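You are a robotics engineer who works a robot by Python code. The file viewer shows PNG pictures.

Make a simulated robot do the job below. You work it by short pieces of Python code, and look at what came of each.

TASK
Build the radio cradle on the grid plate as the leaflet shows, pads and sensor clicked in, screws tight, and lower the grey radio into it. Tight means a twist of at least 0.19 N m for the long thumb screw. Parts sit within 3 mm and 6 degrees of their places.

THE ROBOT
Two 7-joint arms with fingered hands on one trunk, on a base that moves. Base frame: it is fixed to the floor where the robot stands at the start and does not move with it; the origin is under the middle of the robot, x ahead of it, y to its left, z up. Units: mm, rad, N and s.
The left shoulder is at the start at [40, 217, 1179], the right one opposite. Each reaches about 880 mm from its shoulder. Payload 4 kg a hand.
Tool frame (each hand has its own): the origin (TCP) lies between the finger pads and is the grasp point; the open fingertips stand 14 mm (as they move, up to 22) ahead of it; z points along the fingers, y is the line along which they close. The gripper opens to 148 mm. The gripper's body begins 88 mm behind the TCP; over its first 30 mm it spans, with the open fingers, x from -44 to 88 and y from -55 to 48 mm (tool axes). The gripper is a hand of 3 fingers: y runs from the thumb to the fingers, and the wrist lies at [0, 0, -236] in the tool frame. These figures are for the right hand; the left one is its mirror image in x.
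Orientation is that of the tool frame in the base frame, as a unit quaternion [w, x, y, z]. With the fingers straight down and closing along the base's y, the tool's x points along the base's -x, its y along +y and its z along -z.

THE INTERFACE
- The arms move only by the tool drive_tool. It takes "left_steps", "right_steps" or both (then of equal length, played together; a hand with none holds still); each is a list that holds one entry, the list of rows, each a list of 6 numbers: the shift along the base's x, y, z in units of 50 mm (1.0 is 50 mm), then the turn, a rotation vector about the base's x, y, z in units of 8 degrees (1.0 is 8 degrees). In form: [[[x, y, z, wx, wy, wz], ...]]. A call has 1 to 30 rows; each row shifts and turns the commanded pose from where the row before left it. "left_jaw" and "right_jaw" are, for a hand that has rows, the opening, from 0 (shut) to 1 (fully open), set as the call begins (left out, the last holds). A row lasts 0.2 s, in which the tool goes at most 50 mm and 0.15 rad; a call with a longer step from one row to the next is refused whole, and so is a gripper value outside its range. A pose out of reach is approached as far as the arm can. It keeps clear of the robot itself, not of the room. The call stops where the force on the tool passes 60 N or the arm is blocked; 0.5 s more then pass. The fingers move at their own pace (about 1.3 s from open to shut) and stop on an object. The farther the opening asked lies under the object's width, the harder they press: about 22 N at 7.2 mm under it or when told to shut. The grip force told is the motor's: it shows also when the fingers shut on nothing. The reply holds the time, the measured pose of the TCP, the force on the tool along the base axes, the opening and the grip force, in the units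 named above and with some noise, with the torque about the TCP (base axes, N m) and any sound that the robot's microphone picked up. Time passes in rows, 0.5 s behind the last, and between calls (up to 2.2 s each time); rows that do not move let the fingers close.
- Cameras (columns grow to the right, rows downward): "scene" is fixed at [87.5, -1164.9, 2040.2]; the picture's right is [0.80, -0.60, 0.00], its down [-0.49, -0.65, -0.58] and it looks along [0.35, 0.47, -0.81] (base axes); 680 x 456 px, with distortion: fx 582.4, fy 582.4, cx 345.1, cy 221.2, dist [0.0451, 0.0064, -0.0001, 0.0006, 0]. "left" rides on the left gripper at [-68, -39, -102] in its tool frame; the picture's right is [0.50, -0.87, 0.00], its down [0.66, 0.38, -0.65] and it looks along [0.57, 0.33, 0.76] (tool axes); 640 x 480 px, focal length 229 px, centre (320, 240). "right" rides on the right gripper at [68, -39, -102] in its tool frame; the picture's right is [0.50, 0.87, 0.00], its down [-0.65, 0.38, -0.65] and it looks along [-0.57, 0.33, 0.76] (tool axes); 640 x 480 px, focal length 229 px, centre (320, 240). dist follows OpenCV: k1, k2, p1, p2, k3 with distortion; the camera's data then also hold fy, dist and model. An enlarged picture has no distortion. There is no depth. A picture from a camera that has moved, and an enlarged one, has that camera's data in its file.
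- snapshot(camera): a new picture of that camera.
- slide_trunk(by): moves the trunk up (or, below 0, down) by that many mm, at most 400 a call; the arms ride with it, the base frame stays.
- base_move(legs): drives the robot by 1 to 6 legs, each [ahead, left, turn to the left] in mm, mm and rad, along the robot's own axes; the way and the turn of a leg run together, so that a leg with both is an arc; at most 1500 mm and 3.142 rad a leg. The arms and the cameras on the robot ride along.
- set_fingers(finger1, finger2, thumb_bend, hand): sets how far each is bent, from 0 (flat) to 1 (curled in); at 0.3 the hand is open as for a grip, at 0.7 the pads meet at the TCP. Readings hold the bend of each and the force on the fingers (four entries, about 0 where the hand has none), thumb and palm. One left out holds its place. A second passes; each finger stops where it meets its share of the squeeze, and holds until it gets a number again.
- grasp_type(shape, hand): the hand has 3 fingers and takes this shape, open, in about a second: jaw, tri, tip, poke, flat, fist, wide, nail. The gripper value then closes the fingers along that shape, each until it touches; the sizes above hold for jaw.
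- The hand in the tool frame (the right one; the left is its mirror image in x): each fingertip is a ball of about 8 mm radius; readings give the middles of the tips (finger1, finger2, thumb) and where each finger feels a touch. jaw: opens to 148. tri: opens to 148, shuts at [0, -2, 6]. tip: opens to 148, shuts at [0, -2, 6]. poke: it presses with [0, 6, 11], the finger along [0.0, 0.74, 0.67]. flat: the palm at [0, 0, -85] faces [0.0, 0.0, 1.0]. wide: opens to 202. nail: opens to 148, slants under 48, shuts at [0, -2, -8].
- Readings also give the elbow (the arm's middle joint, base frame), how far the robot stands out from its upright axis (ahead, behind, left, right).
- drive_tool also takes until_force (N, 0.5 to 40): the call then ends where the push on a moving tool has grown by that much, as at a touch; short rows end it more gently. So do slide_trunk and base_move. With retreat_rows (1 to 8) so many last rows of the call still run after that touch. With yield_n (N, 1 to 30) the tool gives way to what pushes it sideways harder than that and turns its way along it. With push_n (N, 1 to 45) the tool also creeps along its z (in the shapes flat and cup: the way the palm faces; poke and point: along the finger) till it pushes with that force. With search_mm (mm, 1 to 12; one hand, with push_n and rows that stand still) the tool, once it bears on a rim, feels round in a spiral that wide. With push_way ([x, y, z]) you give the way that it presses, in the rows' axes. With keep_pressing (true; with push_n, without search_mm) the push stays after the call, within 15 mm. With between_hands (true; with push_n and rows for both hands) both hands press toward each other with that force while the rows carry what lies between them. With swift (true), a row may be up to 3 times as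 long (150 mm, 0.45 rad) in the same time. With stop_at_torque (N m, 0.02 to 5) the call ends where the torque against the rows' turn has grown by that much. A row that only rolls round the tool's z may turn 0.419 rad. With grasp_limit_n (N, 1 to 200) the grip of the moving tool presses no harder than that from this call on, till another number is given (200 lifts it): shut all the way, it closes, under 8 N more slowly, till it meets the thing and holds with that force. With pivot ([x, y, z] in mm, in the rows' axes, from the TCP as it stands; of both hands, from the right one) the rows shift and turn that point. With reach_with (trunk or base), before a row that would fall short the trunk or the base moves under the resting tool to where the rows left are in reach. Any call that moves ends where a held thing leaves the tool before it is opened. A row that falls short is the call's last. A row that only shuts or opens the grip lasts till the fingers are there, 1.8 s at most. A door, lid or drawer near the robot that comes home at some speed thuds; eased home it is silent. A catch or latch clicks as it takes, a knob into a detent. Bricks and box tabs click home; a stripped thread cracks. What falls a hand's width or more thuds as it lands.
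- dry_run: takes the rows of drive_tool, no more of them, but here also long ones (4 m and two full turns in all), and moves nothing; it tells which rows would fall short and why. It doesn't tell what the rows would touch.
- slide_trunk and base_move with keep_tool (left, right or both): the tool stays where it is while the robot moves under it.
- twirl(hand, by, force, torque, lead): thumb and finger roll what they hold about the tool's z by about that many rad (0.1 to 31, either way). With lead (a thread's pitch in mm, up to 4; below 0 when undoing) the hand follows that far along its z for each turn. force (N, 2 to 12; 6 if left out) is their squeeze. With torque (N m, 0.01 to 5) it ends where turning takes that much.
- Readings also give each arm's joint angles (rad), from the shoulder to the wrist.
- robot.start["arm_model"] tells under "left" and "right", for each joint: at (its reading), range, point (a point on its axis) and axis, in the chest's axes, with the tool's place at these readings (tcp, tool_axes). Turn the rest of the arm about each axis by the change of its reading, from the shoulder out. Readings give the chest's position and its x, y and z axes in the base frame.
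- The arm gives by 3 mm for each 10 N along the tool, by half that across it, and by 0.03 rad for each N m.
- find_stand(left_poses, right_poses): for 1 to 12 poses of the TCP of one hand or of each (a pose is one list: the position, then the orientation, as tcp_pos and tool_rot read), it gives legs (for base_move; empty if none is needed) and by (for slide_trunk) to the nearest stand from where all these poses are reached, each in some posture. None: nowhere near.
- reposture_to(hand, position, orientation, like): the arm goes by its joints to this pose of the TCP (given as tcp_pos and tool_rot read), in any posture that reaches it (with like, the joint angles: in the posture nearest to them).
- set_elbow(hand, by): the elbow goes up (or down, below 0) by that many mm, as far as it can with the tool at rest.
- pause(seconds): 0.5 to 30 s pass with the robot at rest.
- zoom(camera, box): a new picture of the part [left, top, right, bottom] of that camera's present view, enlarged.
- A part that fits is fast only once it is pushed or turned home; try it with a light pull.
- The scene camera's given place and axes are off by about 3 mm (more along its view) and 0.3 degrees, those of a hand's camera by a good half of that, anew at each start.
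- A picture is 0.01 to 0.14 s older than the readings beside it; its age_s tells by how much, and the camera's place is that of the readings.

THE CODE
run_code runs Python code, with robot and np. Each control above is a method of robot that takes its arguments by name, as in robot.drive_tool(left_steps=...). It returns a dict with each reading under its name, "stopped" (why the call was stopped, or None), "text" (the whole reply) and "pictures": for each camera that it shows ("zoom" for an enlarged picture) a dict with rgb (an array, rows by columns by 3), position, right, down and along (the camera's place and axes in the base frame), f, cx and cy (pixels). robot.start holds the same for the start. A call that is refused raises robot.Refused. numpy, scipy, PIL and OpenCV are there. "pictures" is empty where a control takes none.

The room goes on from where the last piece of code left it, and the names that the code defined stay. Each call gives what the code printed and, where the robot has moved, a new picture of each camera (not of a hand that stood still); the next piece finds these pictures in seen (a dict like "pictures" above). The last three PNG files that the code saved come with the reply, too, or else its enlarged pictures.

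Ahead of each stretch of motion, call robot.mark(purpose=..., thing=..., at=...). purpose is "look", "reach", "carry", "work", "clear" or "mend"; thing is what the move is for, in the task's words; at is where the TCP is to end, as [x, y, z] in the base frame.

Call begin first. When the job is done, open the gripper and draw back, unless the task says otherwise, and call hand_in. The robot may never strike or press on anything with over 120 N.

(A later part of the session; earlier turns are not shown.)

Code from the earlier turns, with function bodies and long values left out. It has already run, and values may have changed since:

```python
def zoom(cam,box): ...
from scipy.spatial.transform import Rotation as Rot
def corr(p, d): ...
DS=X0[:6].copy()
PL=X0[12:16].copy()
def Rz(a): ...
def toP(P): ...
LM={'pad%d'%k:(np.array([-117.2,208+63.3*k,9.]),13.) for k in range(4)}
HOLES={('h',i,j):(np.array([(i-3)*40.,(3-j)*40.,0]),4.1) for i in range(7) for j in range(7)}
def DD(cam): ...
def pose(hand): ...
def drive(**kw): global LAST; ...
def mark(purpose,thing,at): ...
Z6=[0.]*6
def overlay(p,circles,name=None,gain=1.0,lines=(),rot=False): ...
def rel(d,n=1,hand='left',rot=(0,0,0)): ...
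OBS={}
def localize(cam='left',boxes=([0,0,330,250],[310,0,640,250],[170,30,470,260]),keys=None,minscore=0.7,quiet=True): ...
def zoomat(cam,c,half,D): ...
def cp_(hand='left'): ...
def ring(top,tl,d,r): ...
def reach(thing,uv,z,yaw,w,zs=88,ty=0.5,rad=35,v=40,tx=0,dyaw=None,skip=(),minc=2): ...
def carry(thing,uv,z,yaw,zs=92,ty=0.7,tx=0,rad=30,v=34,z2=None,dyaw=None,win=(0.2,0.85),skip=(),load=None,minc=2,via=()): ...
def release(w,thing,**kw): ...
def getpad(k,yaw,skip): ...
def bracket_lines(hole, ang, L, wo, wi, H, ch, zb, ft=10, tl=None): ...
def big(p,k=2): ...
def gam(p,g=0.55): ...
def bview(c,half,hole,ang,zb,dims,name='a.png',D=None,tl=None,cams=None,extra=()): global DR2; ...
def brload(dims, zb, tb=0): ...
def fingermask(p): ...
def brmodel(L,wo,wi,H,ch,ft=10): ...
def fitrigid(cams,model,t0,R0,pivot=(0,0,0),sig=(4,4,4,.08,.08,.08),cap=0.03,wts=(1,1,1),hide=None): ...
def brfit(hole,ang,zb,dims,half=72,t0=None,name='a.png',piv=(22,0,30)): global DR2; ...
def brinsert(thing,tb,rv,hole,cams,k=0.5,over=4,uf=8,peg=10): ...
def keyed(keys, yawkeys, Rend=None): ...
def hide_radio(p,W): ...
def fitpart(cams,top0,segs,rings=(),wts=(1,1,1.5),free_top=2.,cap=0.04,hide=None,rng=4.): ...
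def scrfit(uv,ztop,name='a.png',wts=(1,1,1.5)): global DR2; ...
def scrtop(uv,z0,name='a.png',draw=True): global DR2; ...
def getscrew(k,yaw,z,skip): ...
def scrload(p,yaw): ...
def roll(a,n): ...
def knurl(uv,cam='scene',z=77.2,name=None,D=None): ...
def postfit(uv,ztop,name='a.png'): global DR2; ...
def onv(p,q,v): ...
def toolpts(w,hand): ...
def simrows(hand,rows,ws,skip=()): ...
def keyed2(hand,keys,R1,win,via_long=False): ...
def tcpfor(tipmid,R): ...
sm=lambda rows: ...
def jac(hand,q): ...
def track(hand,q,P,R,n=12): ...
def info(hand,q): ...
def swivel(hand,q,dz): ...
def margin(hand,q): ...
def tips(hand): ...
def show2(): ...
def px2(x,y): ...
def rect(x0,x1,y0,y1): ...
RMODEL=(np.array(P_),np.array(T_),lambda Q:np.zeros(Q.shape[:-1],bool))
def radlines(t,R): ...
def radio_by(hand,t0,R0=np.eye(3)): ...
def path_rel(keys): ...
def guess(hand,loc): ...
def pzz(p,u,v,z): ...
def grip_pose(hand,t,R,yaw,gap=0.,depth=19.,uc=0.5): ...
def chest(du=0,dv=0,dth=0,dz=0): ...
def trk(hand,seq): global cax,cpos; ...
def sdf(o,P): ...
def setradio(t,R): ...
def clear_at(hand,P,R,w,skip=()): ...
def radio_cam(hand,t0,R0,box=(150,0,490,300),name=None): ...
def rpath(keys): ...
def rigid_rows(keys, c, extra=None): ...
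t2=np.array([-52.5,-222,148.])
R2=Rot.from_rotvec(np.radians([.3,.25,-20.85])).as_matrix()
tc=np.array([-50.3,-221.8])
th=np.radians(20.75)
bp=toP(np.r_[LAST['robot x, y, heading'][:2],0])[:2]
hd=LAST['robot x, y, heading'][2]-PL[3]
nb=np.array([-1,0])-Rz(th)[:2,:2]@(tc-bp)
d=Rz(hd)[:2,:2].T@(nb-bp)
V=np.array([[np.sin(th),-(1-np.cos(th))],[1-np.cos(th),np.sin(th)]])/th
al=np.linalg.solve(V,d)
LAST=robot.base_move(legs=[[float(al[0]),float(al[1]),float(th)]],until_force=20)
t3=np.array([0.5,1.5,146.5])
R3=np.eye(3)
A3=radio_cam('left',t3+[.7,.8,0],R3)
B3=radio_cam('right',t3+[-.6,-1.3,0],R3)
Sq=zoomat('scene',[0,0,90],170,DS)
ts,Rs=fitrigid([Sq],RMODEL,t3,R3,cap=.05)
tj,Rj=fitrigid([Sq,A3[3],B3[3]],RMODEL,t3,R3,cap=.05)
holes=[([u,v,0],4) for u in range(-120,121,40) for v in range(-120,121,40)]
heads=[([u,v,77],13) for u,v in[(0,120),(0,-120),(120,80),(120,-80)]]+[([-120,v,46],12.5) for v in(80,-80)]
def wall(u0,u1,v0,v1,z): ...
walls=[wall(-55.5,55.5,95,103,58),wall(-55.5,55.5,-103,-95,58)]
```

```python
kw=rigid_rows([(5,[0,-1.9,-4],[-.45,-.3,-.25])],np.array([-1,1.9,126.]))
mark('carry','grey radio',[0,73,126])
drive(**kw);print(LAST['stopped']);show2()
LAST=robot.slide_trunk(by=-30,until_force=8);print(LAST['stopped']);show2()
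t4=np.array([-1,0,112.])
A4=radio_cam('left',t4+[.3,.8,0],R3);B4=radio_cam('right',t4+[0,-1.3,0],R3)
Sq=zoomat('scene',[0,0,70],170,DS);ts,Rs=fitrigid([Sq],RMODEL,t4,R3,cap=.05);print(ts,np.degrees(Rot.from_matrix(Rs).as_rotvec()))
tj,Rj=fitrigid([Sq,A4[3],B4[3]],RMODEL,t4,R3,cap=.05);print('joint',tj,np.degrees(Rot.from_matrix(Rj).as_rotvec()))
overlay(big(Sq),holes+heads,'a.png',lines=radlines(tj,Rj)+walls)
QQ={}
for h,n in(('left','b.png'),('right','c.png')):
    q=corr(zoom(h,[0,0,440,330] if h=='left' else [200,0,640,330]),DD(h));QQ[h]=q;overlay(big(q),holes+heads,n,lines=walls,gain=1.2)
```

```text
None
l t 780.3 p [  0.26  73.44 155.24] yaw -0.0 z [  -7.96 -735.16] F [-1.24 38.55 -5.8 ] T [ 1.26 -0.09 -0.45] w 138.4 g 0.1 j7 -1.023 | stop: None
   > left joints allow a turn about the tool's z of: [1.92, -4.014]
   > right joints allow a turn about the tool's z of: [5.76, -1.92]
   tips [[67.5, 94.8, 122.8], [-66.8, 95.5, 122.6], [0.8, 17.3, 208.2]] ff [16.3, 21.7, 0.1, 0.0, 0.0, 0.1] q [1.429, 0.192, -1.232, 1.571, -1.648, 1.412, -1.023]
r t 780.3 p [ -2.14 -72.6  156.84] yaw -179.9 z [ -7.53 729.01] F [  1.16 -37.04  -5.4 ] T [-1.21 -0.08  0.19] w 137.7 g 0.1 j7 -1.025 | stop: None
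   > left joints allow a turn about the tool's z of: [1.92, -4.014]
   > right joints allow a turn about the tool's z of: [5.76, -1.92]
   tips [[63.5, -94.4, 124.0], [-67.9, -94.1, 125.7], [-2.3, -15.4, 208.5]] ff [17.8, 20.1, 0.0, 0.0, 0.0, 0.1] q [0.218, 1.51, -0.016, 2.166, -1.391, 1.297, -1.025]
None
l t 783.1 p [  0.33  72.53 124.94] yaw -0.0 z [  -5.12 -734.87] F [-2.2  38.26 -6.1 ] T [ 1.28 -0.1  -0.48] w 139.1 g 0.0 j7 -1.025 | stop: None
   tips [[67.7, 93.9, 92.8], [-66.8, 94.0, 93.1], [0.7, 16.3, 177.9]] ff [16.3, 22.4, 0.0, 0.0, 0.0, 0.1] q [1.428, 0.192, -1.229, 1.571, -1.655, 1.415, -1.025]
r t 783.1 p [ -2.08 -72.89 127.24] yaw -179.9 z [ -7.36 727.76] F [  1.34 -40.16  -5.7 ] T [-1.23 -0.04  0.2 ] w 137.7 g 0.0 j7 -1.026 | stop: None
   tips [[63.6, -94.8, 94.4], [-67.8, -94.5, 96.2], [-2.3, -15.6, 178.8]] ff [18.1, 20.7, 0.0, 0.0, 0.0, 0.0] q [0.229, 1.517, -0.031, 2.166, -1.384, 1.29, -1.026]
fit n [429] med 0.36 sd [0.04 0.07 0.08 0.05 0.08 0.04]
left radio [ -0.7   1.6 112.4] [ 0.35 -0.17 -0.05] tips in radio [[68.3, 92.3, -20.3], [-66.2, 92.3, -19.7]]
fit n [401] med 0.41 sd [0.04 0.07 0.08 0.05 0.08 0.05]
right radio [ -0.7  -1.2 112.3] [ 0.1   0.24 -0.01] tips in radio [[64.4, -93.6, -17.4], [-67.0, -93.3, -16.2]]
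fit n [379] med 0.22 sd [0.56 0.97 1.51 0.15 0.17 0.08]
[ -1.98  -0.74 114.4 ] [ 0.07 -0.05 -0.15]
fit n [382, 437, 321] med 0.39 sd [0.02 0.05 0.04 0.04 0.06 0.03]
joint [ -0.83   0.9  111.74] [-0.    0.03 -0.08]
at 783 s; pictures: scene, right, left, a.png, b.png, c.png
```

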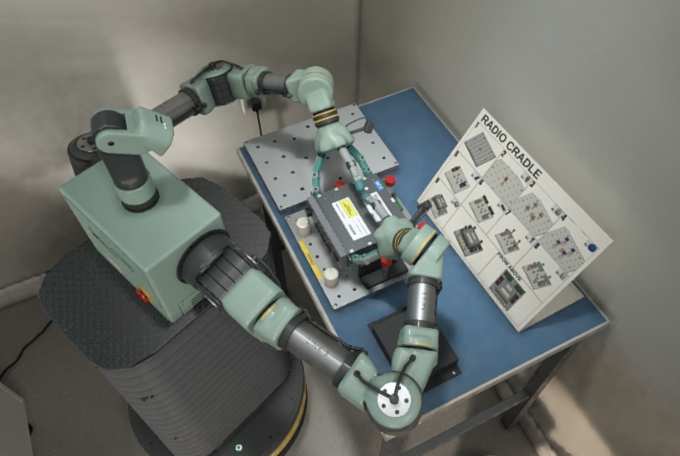

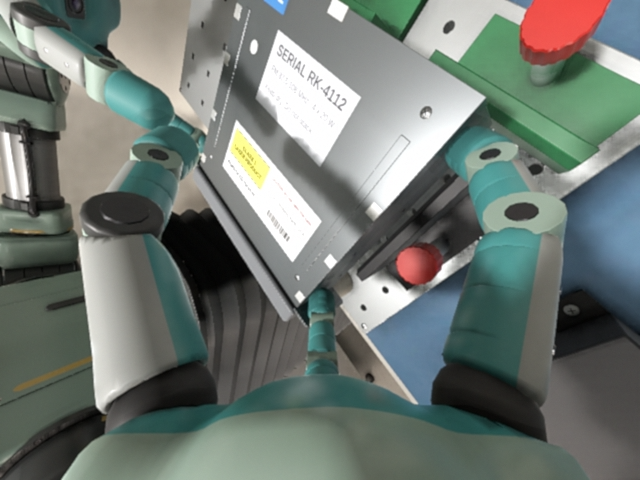

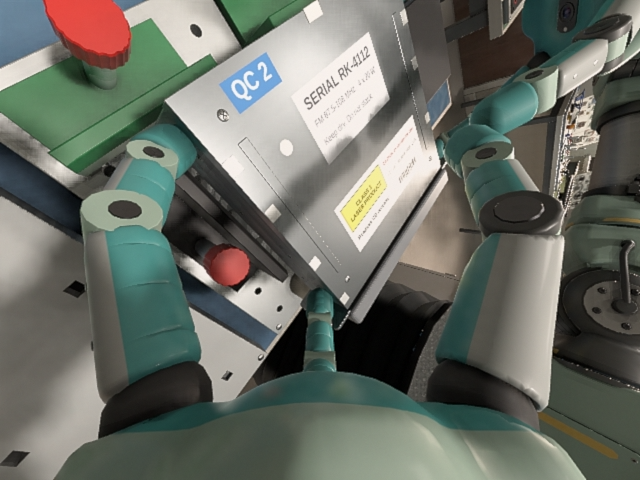

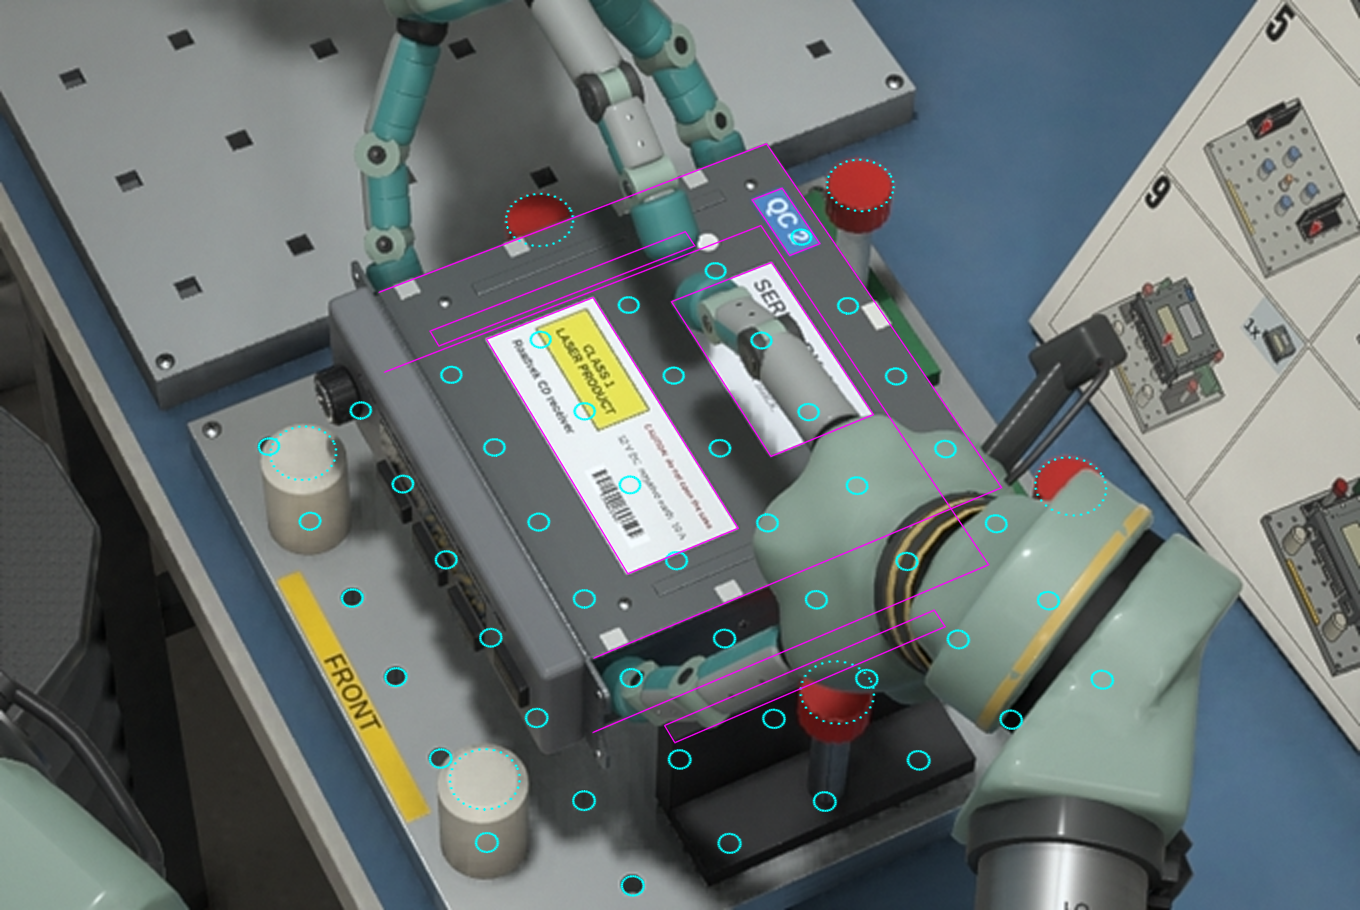

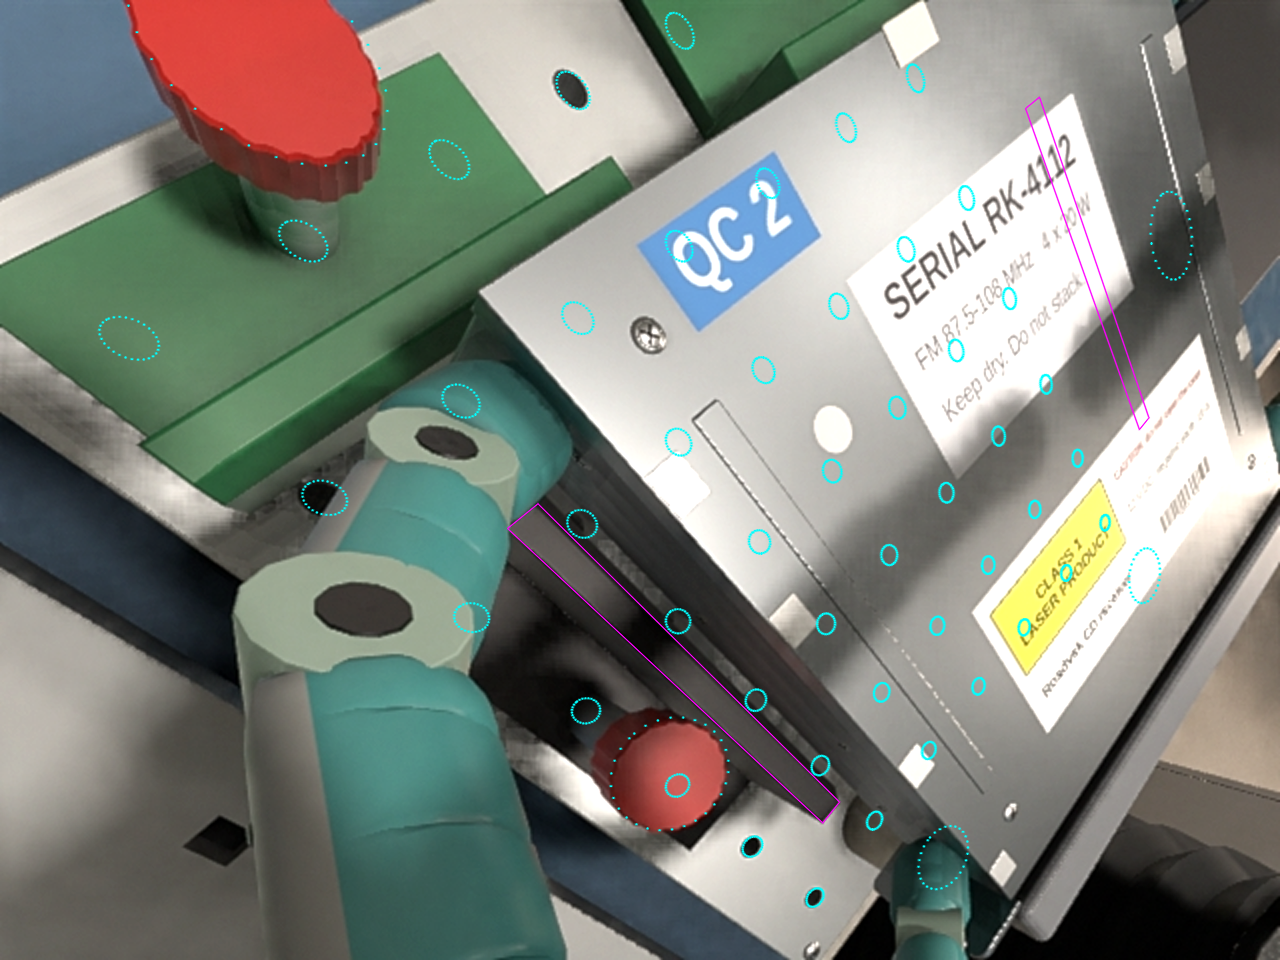

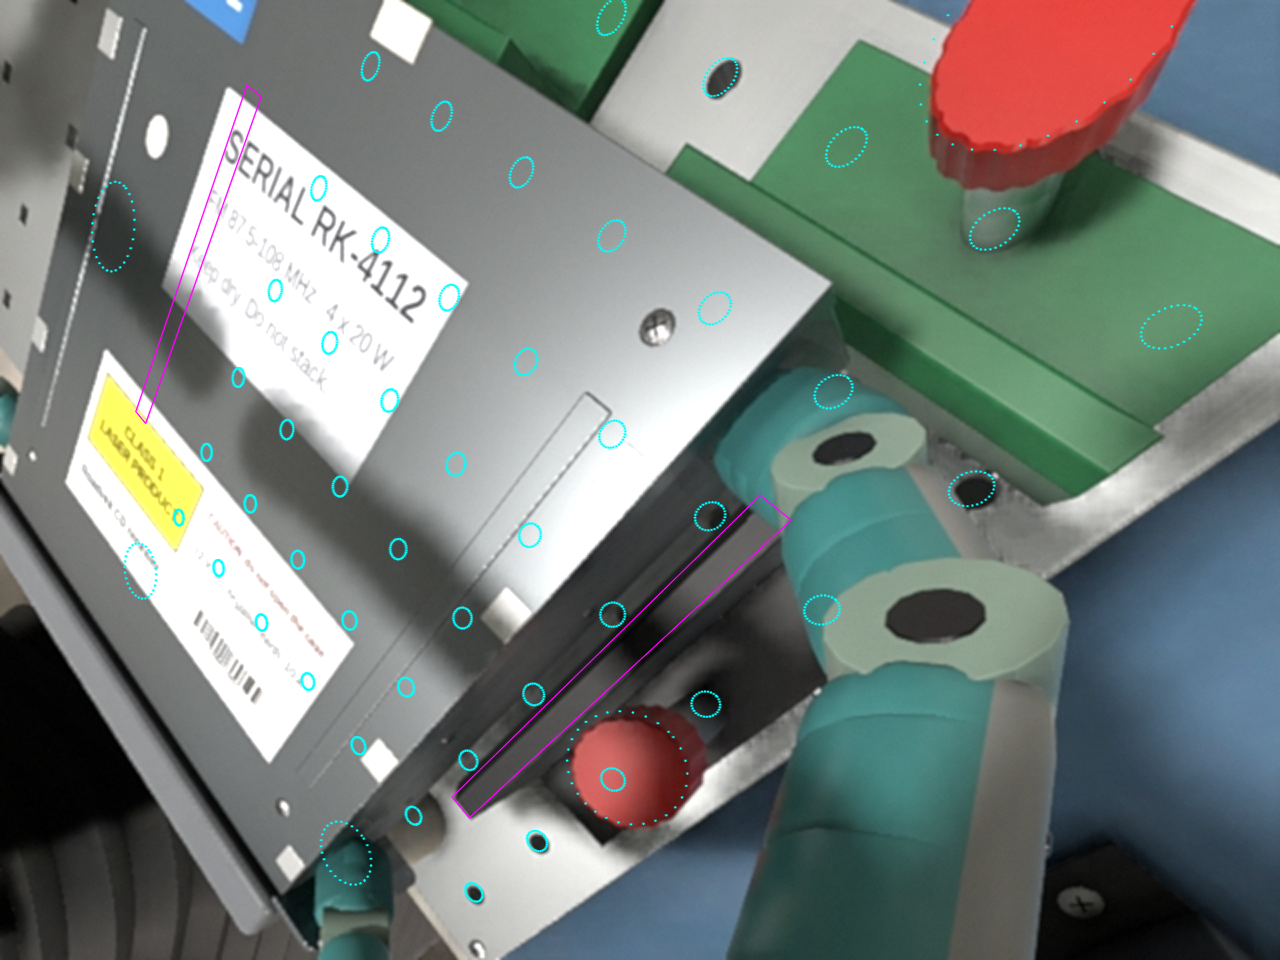

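```python
mark('carry','grey radio',[0,73,95])
LAST=robot.slide_trunk(by=-31.5,until_force=6);print(LAST['stopped']);show2();print([l for l in LAST['text'].split('\n') if 'sound' in l or 'touch' in l or 'heard' in l])
t5=np.array([-.8,0.2,82.5])
A5=radio_cam('left',t5+[.3,1,0],R3);B5=radio_cam('right',t5+[0,-1.3,0],R3)
Sq=zoomat('scene',[0,0,60],170,DS)
tj,Rj=fitrigid([Sq,A5[3],B5[3]],RMODEL,t5,R3,cap=.05);print('joint',tj,np.degrees(Rot.from_matrix(Rj).as_rotvec()))
overlay(big(Sq),heads,'a.png',lines=radlines(tj,Rj))
for h,n in(('left','b.png'),('right','c.png')):
    q=corr(zoom(h,[0,0,440,330] if h=='left' else [200,0,640,330]),DD(h));QQ[h]=q;overlay(big(q),heads,n,lines=walls,gain=1.3)
```

```text
the force on the tool changed by as much as was asked; the commanded pose is now the measured one
l t 785.7 p [ 1.42 82.82 96.14] yaw -0.2 z [ -11.43 -715.42] F [-1.59 21.69 -4.5 ] T [ 0.63 -0.05 -0.38] w 135.2 g 0.0 j7 -1.049 | stop: the force on the tool changed by as much as was asked; the commanded pose is now the measured one
   > stopped: the force on the tool changed by as much as was asked; the commanded pose is now the measured one
   tips [[60.2, 97.6, 69.4], [-59.0, 97.0, 71.4], [1.8, 25.2, 147.5]] ff [8.1, 13.8, 0.0, 0.1, 0.2, 0.0] q [1.447, 0.197, -1.244, 1.557, -1.649, 1.442, -1.049]
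r t 785.7 p [ -1.63 -79.52  99.34] yaw -179.8 z [ -9.38 709.51] F [  1.23 -21.96  -4.9 ] T [-0.56 -0.13  0.15] w 137.3 g 0.0 j7 -1.04 | stop: the force on the tool changed by as much as was asked; the commanded pose is now the measured one
   > stopped: the force on the tool changed by as much as was asked; the commanded pose is now the measured one
   tips [[64.0, -94.8, 72.3], [-67.6, -95.7, 74.0], [-1.9, -20.9, 149.4]] ff [10.0, 11.4, 0.0, 0.0, 0.1, 0.0] q [0.243, 1.525, -0.037, 2.155, -1.398, 1.325, -1.04]
['left_touch: [[-64.2, 25.3, 15.9], [65.9, 24.4, 16.5], -]', 'right_touch: [[71.1, 26.9, 14.0], [-71.2, 27.2, 13.9], -]']
fit n [355] med 0.4 sd [0.05 0.09 0.11 0.12 0.12 0.06]
left radio [-0.4  1.7 86.3] [-0.86 -0.07  0.15] tips in radio [[60.9, 96.0, -15.5], [-58.4, 95.7, -13.4]]
fit n [374] med 0.23 sd [0.04 0.07 0.08 0.05 0.09 0.05]
right radio [-0.  -0.8 87.9] [-1.61  0.22  0.12] tips in radio [[63.9, -93.6, -18.0], [-67.7, -94.3, -16.9]]
fit n [355, 402, 366] med 0.43 sd [0.03 0.04 0.04 0.04 0.06 0.03]
joint [-0.48  0.77 86.24] [-1.31  0.3   0.04]
at 786 s; pictures: scene, right, left, a.png, b.png, c.png
```

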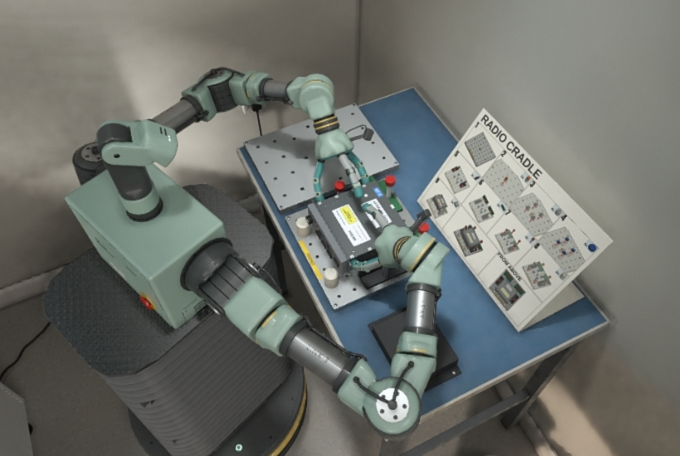

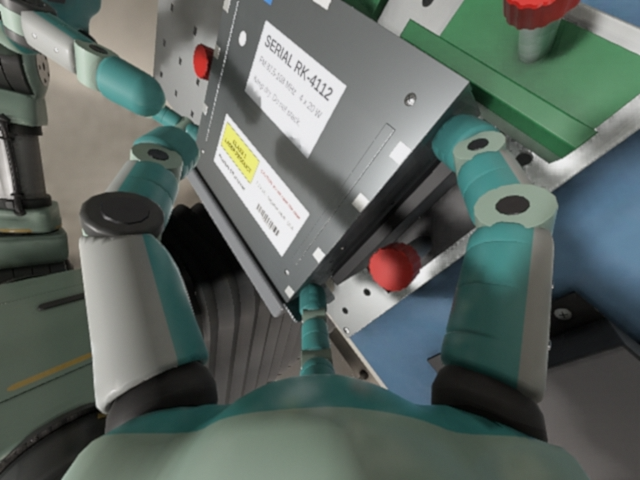

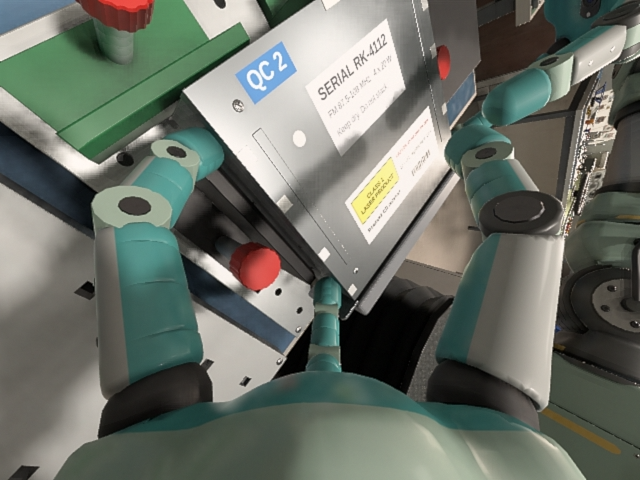

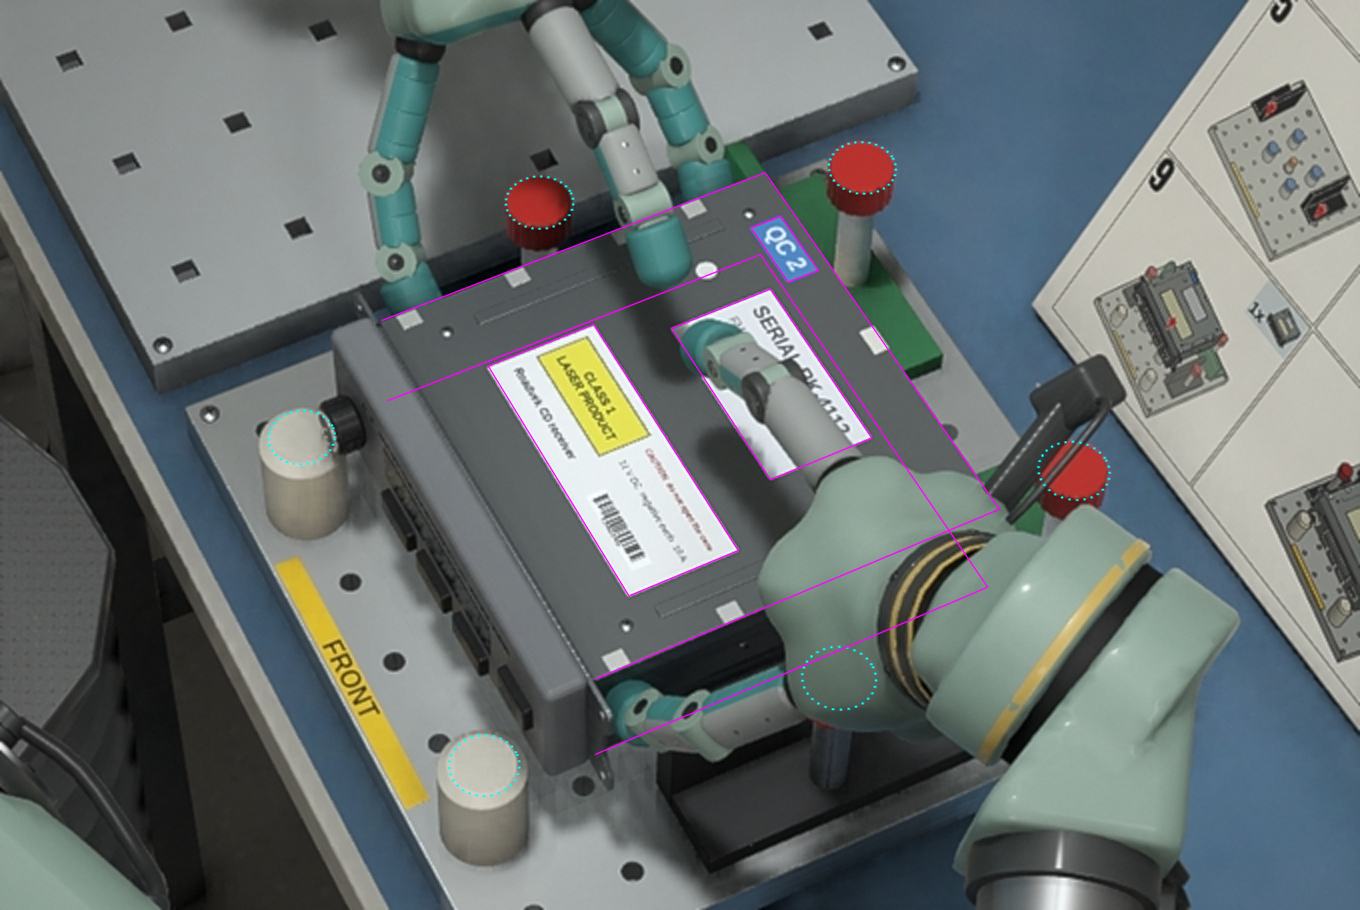

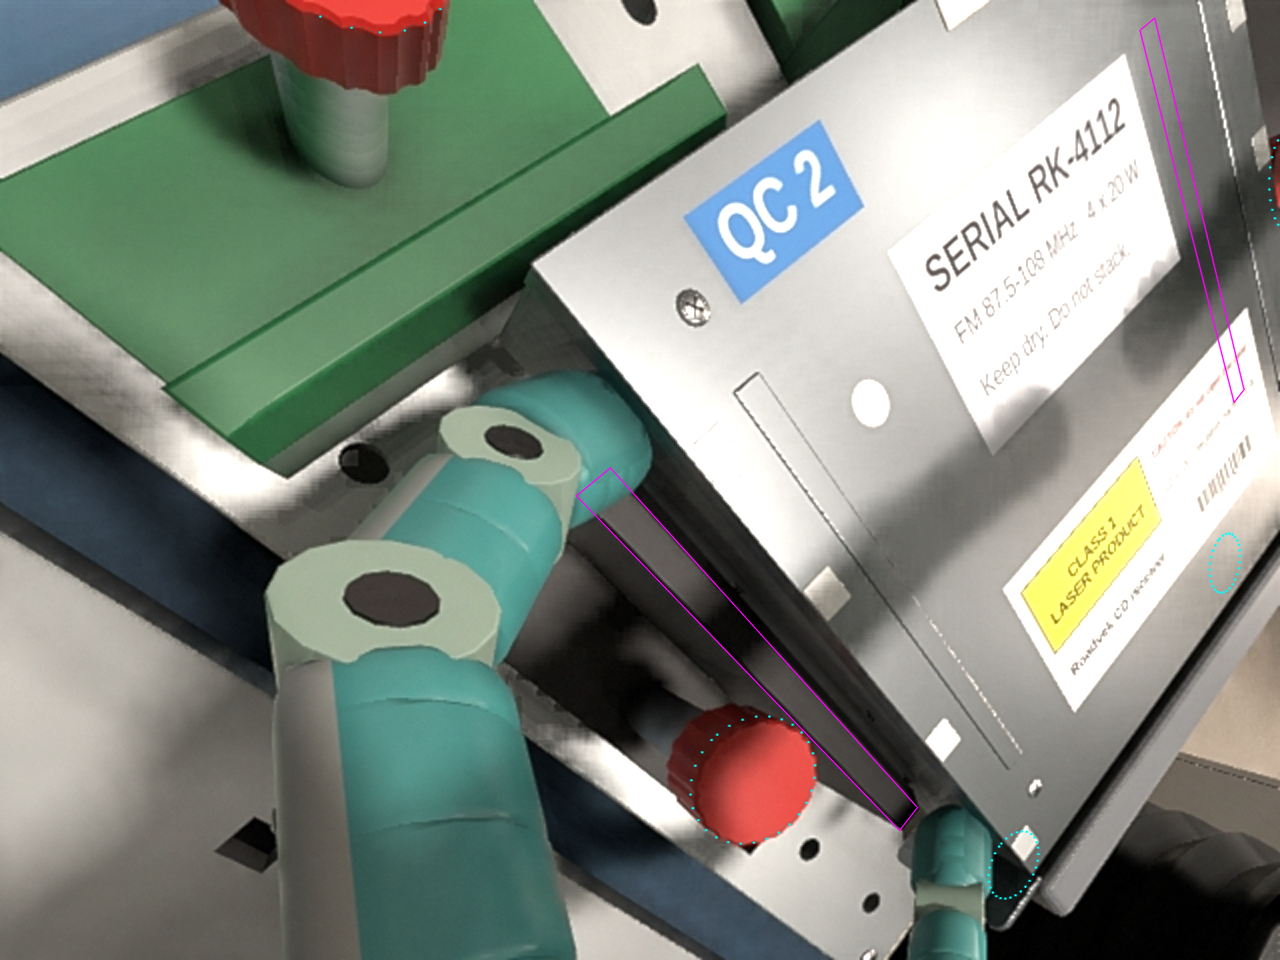

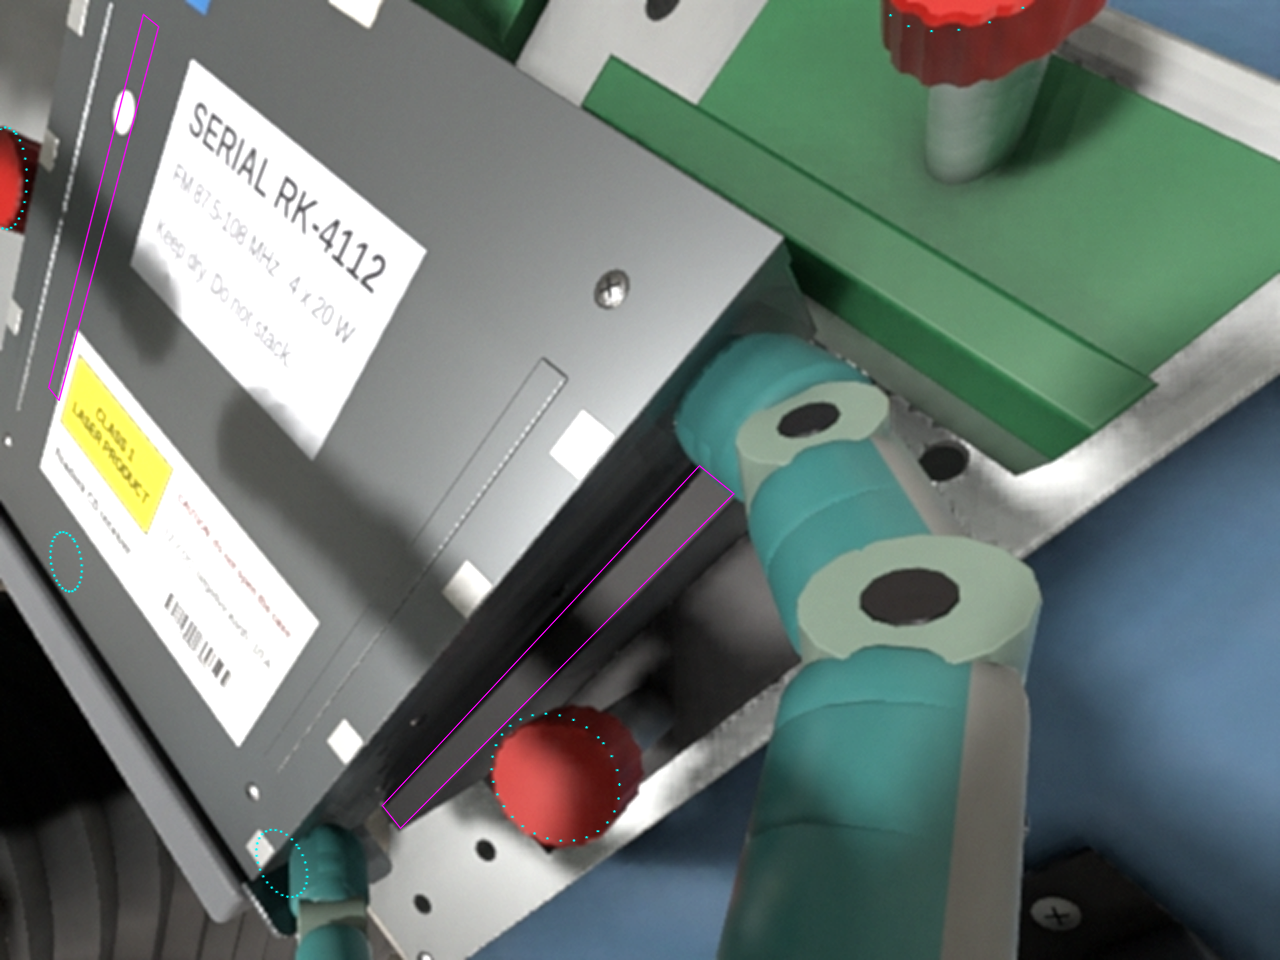

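```python
mark('carry','grey radio',[0,83,93])
drive(left_steps=[rel([0,0,-3.2],5)+[Z6]*2],right_steps=[rel([0,0,-7.2],5)+[Z6]*2]);print(LAST['stopped']);show2()
print(LAST['left_mean force'],LAST['right_mean force'],LAST['left_touch'],LAST['right_touch'])
t5=np.array([-.5,0.5,83.]);R5=Rot.from_rotvec(np.radians([-.2,.1,0])).as_matrix()
A5=radio_cam('left',t5+[.3,1,0],R5);B5=radio_cam('right',t5+[0,-1.3,0],R5)
Sq=zoomat('scene',[0,0,60],170,DS)
tj,Rj=fitrigid([Sq,A5[3],B5[3]],RMODEL,t5,R5,cap=.05);print('joint',tj,np.degrees(Rot.from_matrix(Rj).as_rotvec()))
overlay(big(Sq),heads,'a.png',lines=radlines(tj,Rj))
```

```text
None
l t 787.7 p [ 0.61 75.34 95.74] yaw -0.4 z [ -12.64 -730.81] F [1.27 4.01 1.3 ] T [ 0.1   0.05 -0.19] w 137.2 g 0.0 j7 -1.047 | stop: None
   > left joints allow a turn about the tool's z of: [1.92, -4.014]
   > right joints allow a turn about the tool's z of: [5.585, -1.92]
   tips [[68.0, 98.4, 63.7], [-64.6, 94.5, 67.0], [0.8, 18.8, 148.3]] ff [0.5, 3.0, 0.0, 0.0, 0.1, 0.0] q [1.422, 0.192, -1.241, 1.559, -1.648, 1.417, -1.047]
r t 787.7 p [ -3.65 -74.82  94.44] yaw -179.6 z [-12.06 721.46] F [-0.04 -6.22  3.9 ] T [-0.25  0.02  0.21] w 135.7 g 0.1 j7 -1.037 | stop: None
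   > left joints allow a turn about the tool's z of: [1.92, -4.014]
   > right joints allow a turn about the tool's z of: [5.585, -1.92]
   tips [[60.4, -93.6, 62.9], [-69.4, -95.0, 64.5], [-4.1, -17.1, 145.5]] ff [2.6, 4.4, 0.1, 0.1, 0.0, 0.0] q [0.178, 1.459, 0.038, 2.161, -1.454, 1.36, -1.037]
[2.93, 6.56, 1.69] [0.23, -10.01, 3.03] [[-67.7, 34.2, 11.3], [67.4, 29.6, 10.8], None] [[63.6, 34.6, 11.6], [-67.7, 32.6, 12.0], None]
fit n [430] med 0.41 sd [0.04 0.07 0.08 0.05 0.08 0.04]
left radio [ 0.2  0.6 84.8] [ 0.16 -0.16  0.85] tips in radio [[69.2, 96.8, -21.6], [-63.4, 94.8, -17.9]]
fit n [368] med 0.24 sd [0.04 0.07 0.07 0.05 0.09 0.05]
right radio [-0.9 -0.4 86.5] [-0.03  0.18  0.78] tips in radio [[60.1, -94.0, -23.4], [-69.7, -93.7, -22.3]]
fit n [345, 436, 281] med 0.66 sd [0.03 0.04 0.05 0.04 0.06 0.02]
joint [-0.32  0.63 84.75] [ 0.35 -0.01  0.53]
at 788 s; pictures: scene, right, left, a.png
```

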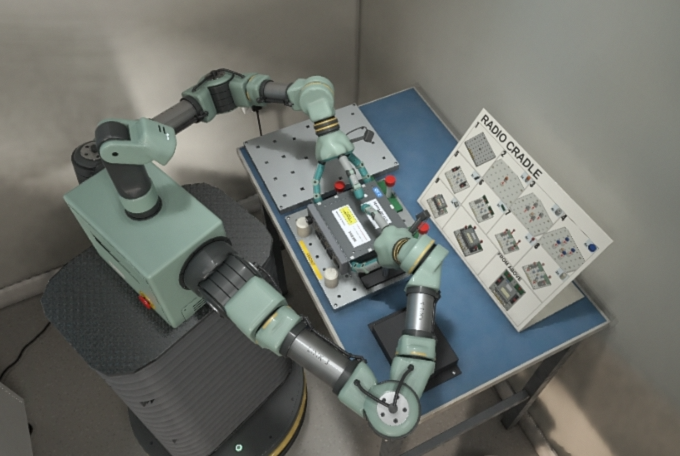

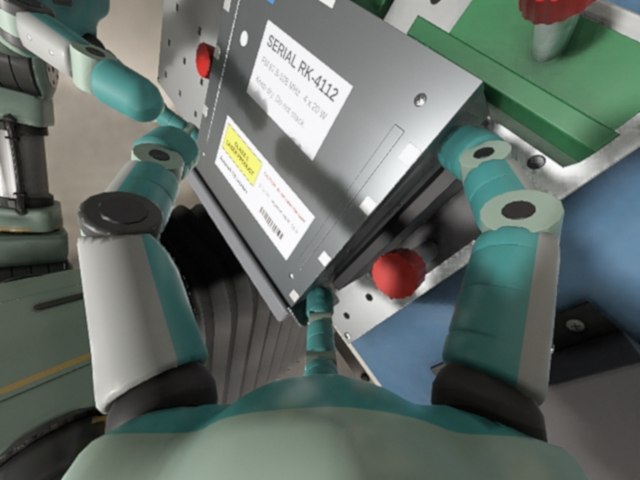

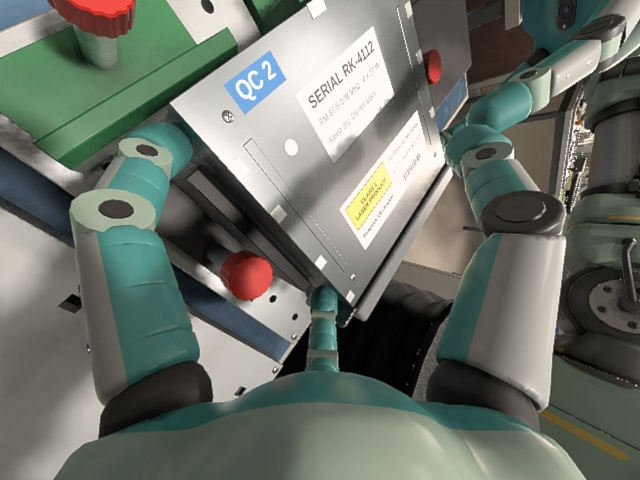

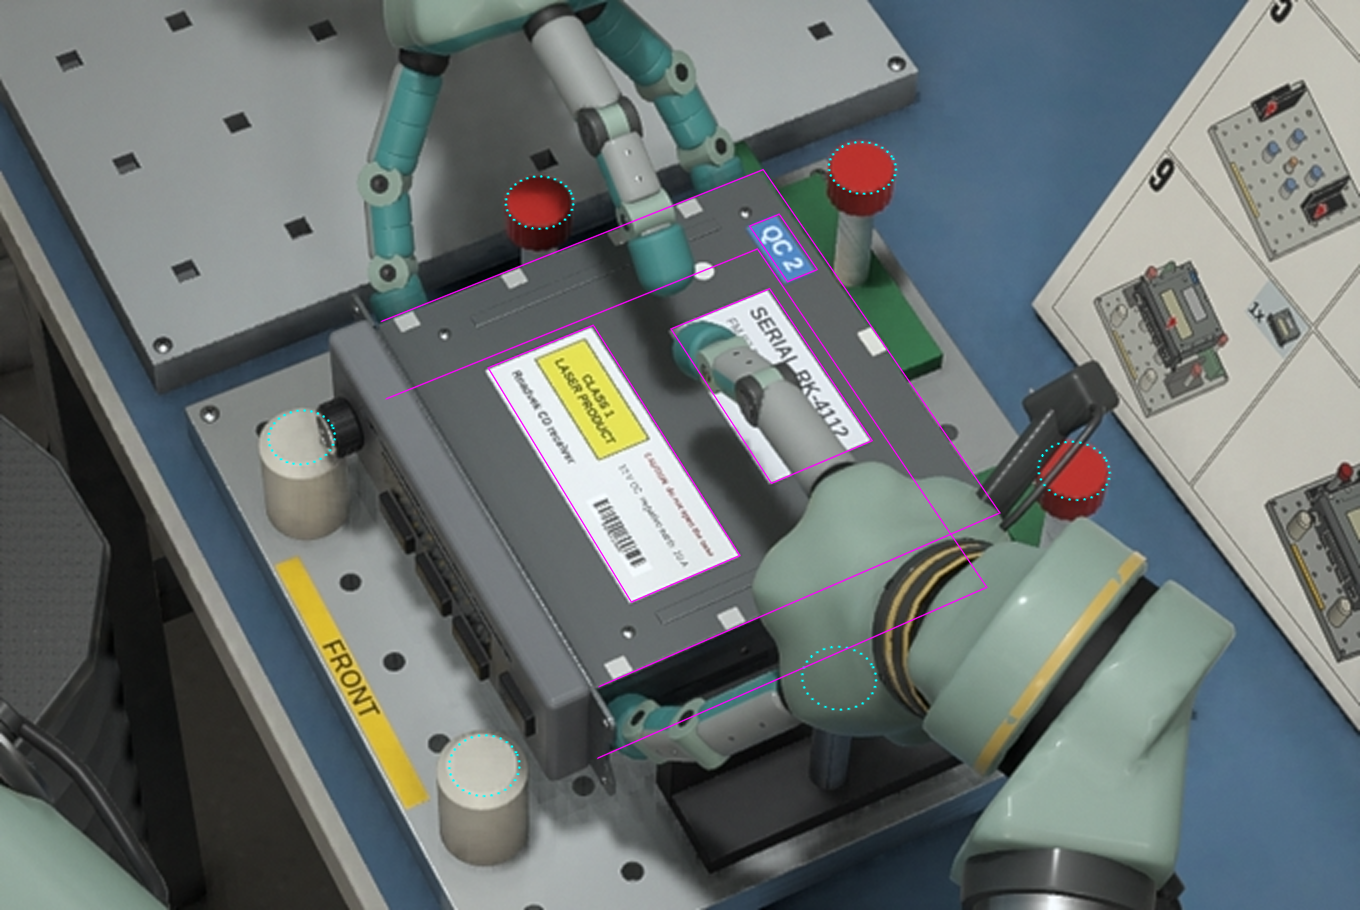

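```python
setradio(np.array([-.3,.3,85.]),Rz(np.radians(.7)));OBS.pop('stand',None)
rl=path_rel([(2,[0,6,1.5]),(4,[1,16,12]),(8,[0,45,70])])[0]
rr=path_rel([(2,[1,-6,2]),(4,[3,-16,13]),(8,[3,-45,70])])[0]
print(simrows('left',rl,lambda i:[138])[0],simrows('right',rr,lambda i:[138])[0]);print(robot.dry_run(left_steps=[rl],right_steps=[rr])['text'][:40])
mark('clear','grey radio',cp_('left')+[0,45,70])
drive(left_steps=[rl],right_steps=[rr]);print(LAST['stopped']);show2()
```

```text
[(-1.6, 'radio', 0), (3.8, 'BLw', 0), (7.5, 'earL', 0), (14.4, 'GLw', 0), (34.9, 'T2', 0)] [(-0.6, 'radio', 0), (0.2, 'BRw', 0), (2.0, 'earR', 0), (15.7, 'GRw', 0), (32.1, 'P0', 0)]
every row is in reach
left fingertips at
None
l t 789.9 p [  0.91 120.19 165.74] yaw 0.1 z [  -7.16 -735.21] F [ 0.53 -0.1  -0.2 ] T [ 0.02 -0.02 -0.04] w 139.6 g 0.0 j7 -1.114 | stop: None
   > left joints allow a turn about the tool's z of: [1.745, -4.014]
   > right joints allow a turn about the tool's z of: [4.014, -1.745]
   tips [[68.2, 141.7, 132.8], [-66.0, 142.2, 134.4], [1.6, 64.0, 218.7]] ff [0.1, 0.0, 0.1, 0.1, 0.0, 0.0] q [1.539, 0.262, -1.183, 1.524, -1.559, 1.538, -1.114]
r t 789.9 p [  -0.34 -118.88  162.04] yaw -180.0 z [ -6.74 728.96] F [-0.68  0.38 -1.  ] T [-0.03  0.   -0.01] w 138.3 g 0.0 j7 -1.15 | stop: None
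   > left joints allow a turn about the tool's z of: [1.745, -4.014]
   > right joints allow a turn about the tool's z of: [4.014, -1.745]
   tips [[65.0, -140.9, 128.6], [-67.5, -141.0, 130.7], [-0.4, -61.7, 213.7]] ff [0.0, 0.0, 0.0, 0.0, 0.0, 0.0] q [0.044, 1.452, 0.429, 2.044, -1.449, 1.679, -1.15]
at 790 s; pictures: scene, right, left
```

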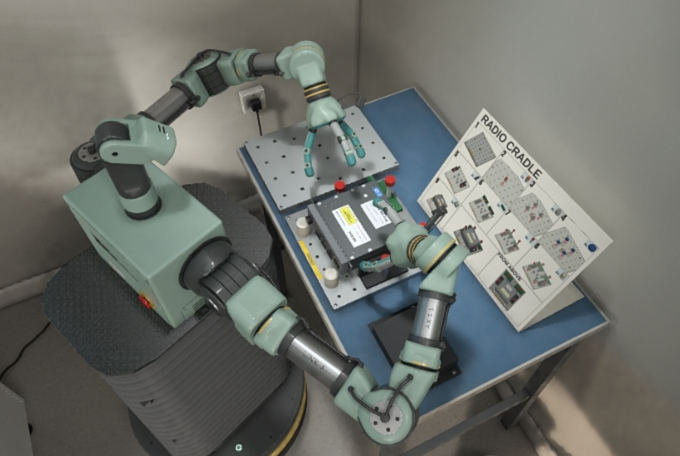

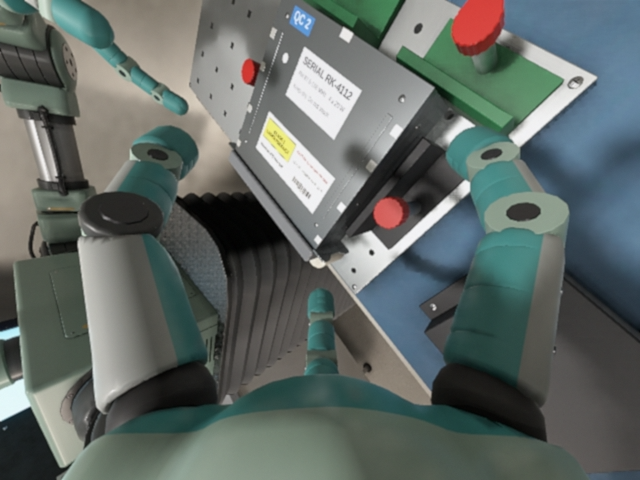

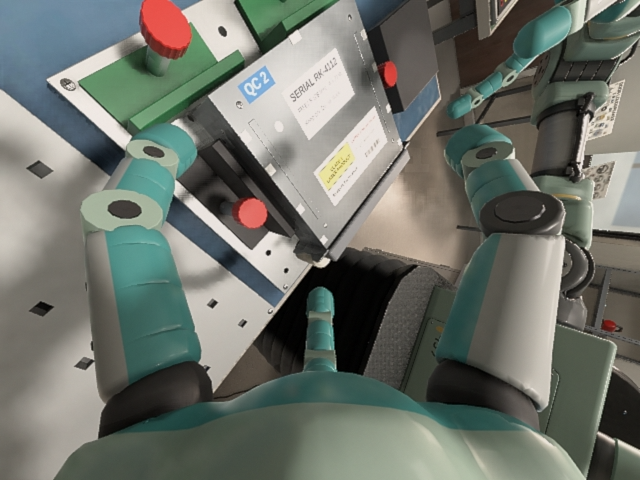

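```python
t6=np.array([-.3,0.3,84.5]);R6=Rz(np.radians(.7))
vis=[k for k in HOLES if (abs(HOLES[k][0][1])==120 and abs(HOLES[k][0][0])>=80 and HOLES[k][0][0]<100) or (HOLES[k][0][0]==120 and HOLES[k][0][1]==0)]
print(vis,list(LM))
cams=[]
for h,box in(('left',[120,0,440,290]),('right',[200,0,520,290])):
    try:
        Dn=localize(h,boxes=([30,0,330,300],[120,0,420,300]) if h=='left' else ([310,0,610,300],[220,0,520,300]),keys=vis,quiet=False)
    except Exception as e: print(e);Dn=DD(h)
    q=corr(zoom(h,box),Dn);cams.append(q);t_,R_=fitrigid([q],RMODEL,t6,R6,cap=.05);print(h,t_,np.degrees(Rot.from_matrix(R_).as_rotvec()))
Sq=zoomat('scene',[0,0,50],175,DS)
tj,Rj=fitrigid([Sq]+cams,RMODEL,t6,R6,cap=.05);print('joint',tj,np.degrees(Rot.from_matrix(Rj).as_rotvec()))
overlay(big(Sq),heads,'a.png',lines=radlines(tj,Rj)[:4],gain=1.15)
for q,n in zip(cams,'bc'): overlay(big(q),holes[:0]+heads+[(HOLES[k][0],4) for k in vis],n+'.png',lines=walls+radlines(tj,Rj),gain=1.3)
```

```text
[('h', 0, 0), ('h', 0, 6), ('h', 1, 0), ('h', 1, 6), ('h', 5, 0), ('h', 5, 6), ('h', 6, 3)] ['pad0', 'pad1', 'pad2', 'pad3', 'sp0', 'sp1', 'sp2', 'sp3', 'scr0', 'scr1', 'scr2', 'scr3', 'sensor', 'post0', 'post1', 'b0', 'b1', 'g0', 'g1']
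loc 6 [-0.21  0.11 -0.41 -0.14 -1.28  0.62] 0.12705459717857825
fit n [496] med 0.24 sd [0.04 0.12 0.15 0.07 0.11 0.05]
left [-0.92  1.21 85.35] [ 0.05 -0.25  0.87]
loc 6 [-0.45 -0.78  0.58  2.12 -2.01 -0.36] 0.2106858562116233
fit n [501] med 0.23 sd [0.04 0.12 0.14 0.07 0.1  0.05]
right [-0.88 -1.2  85.7 ] [ 0.03 -0.06  0.84]
fit n [367, 497, 503] med 0.41 sd [0.03 0.05 0.05 0.04 0.06 0.03]
joint [-1.05  0.18 84.53] [0.08 0.01 0.78]
at 790 s; pictures: a.png, b.png, c.png
```

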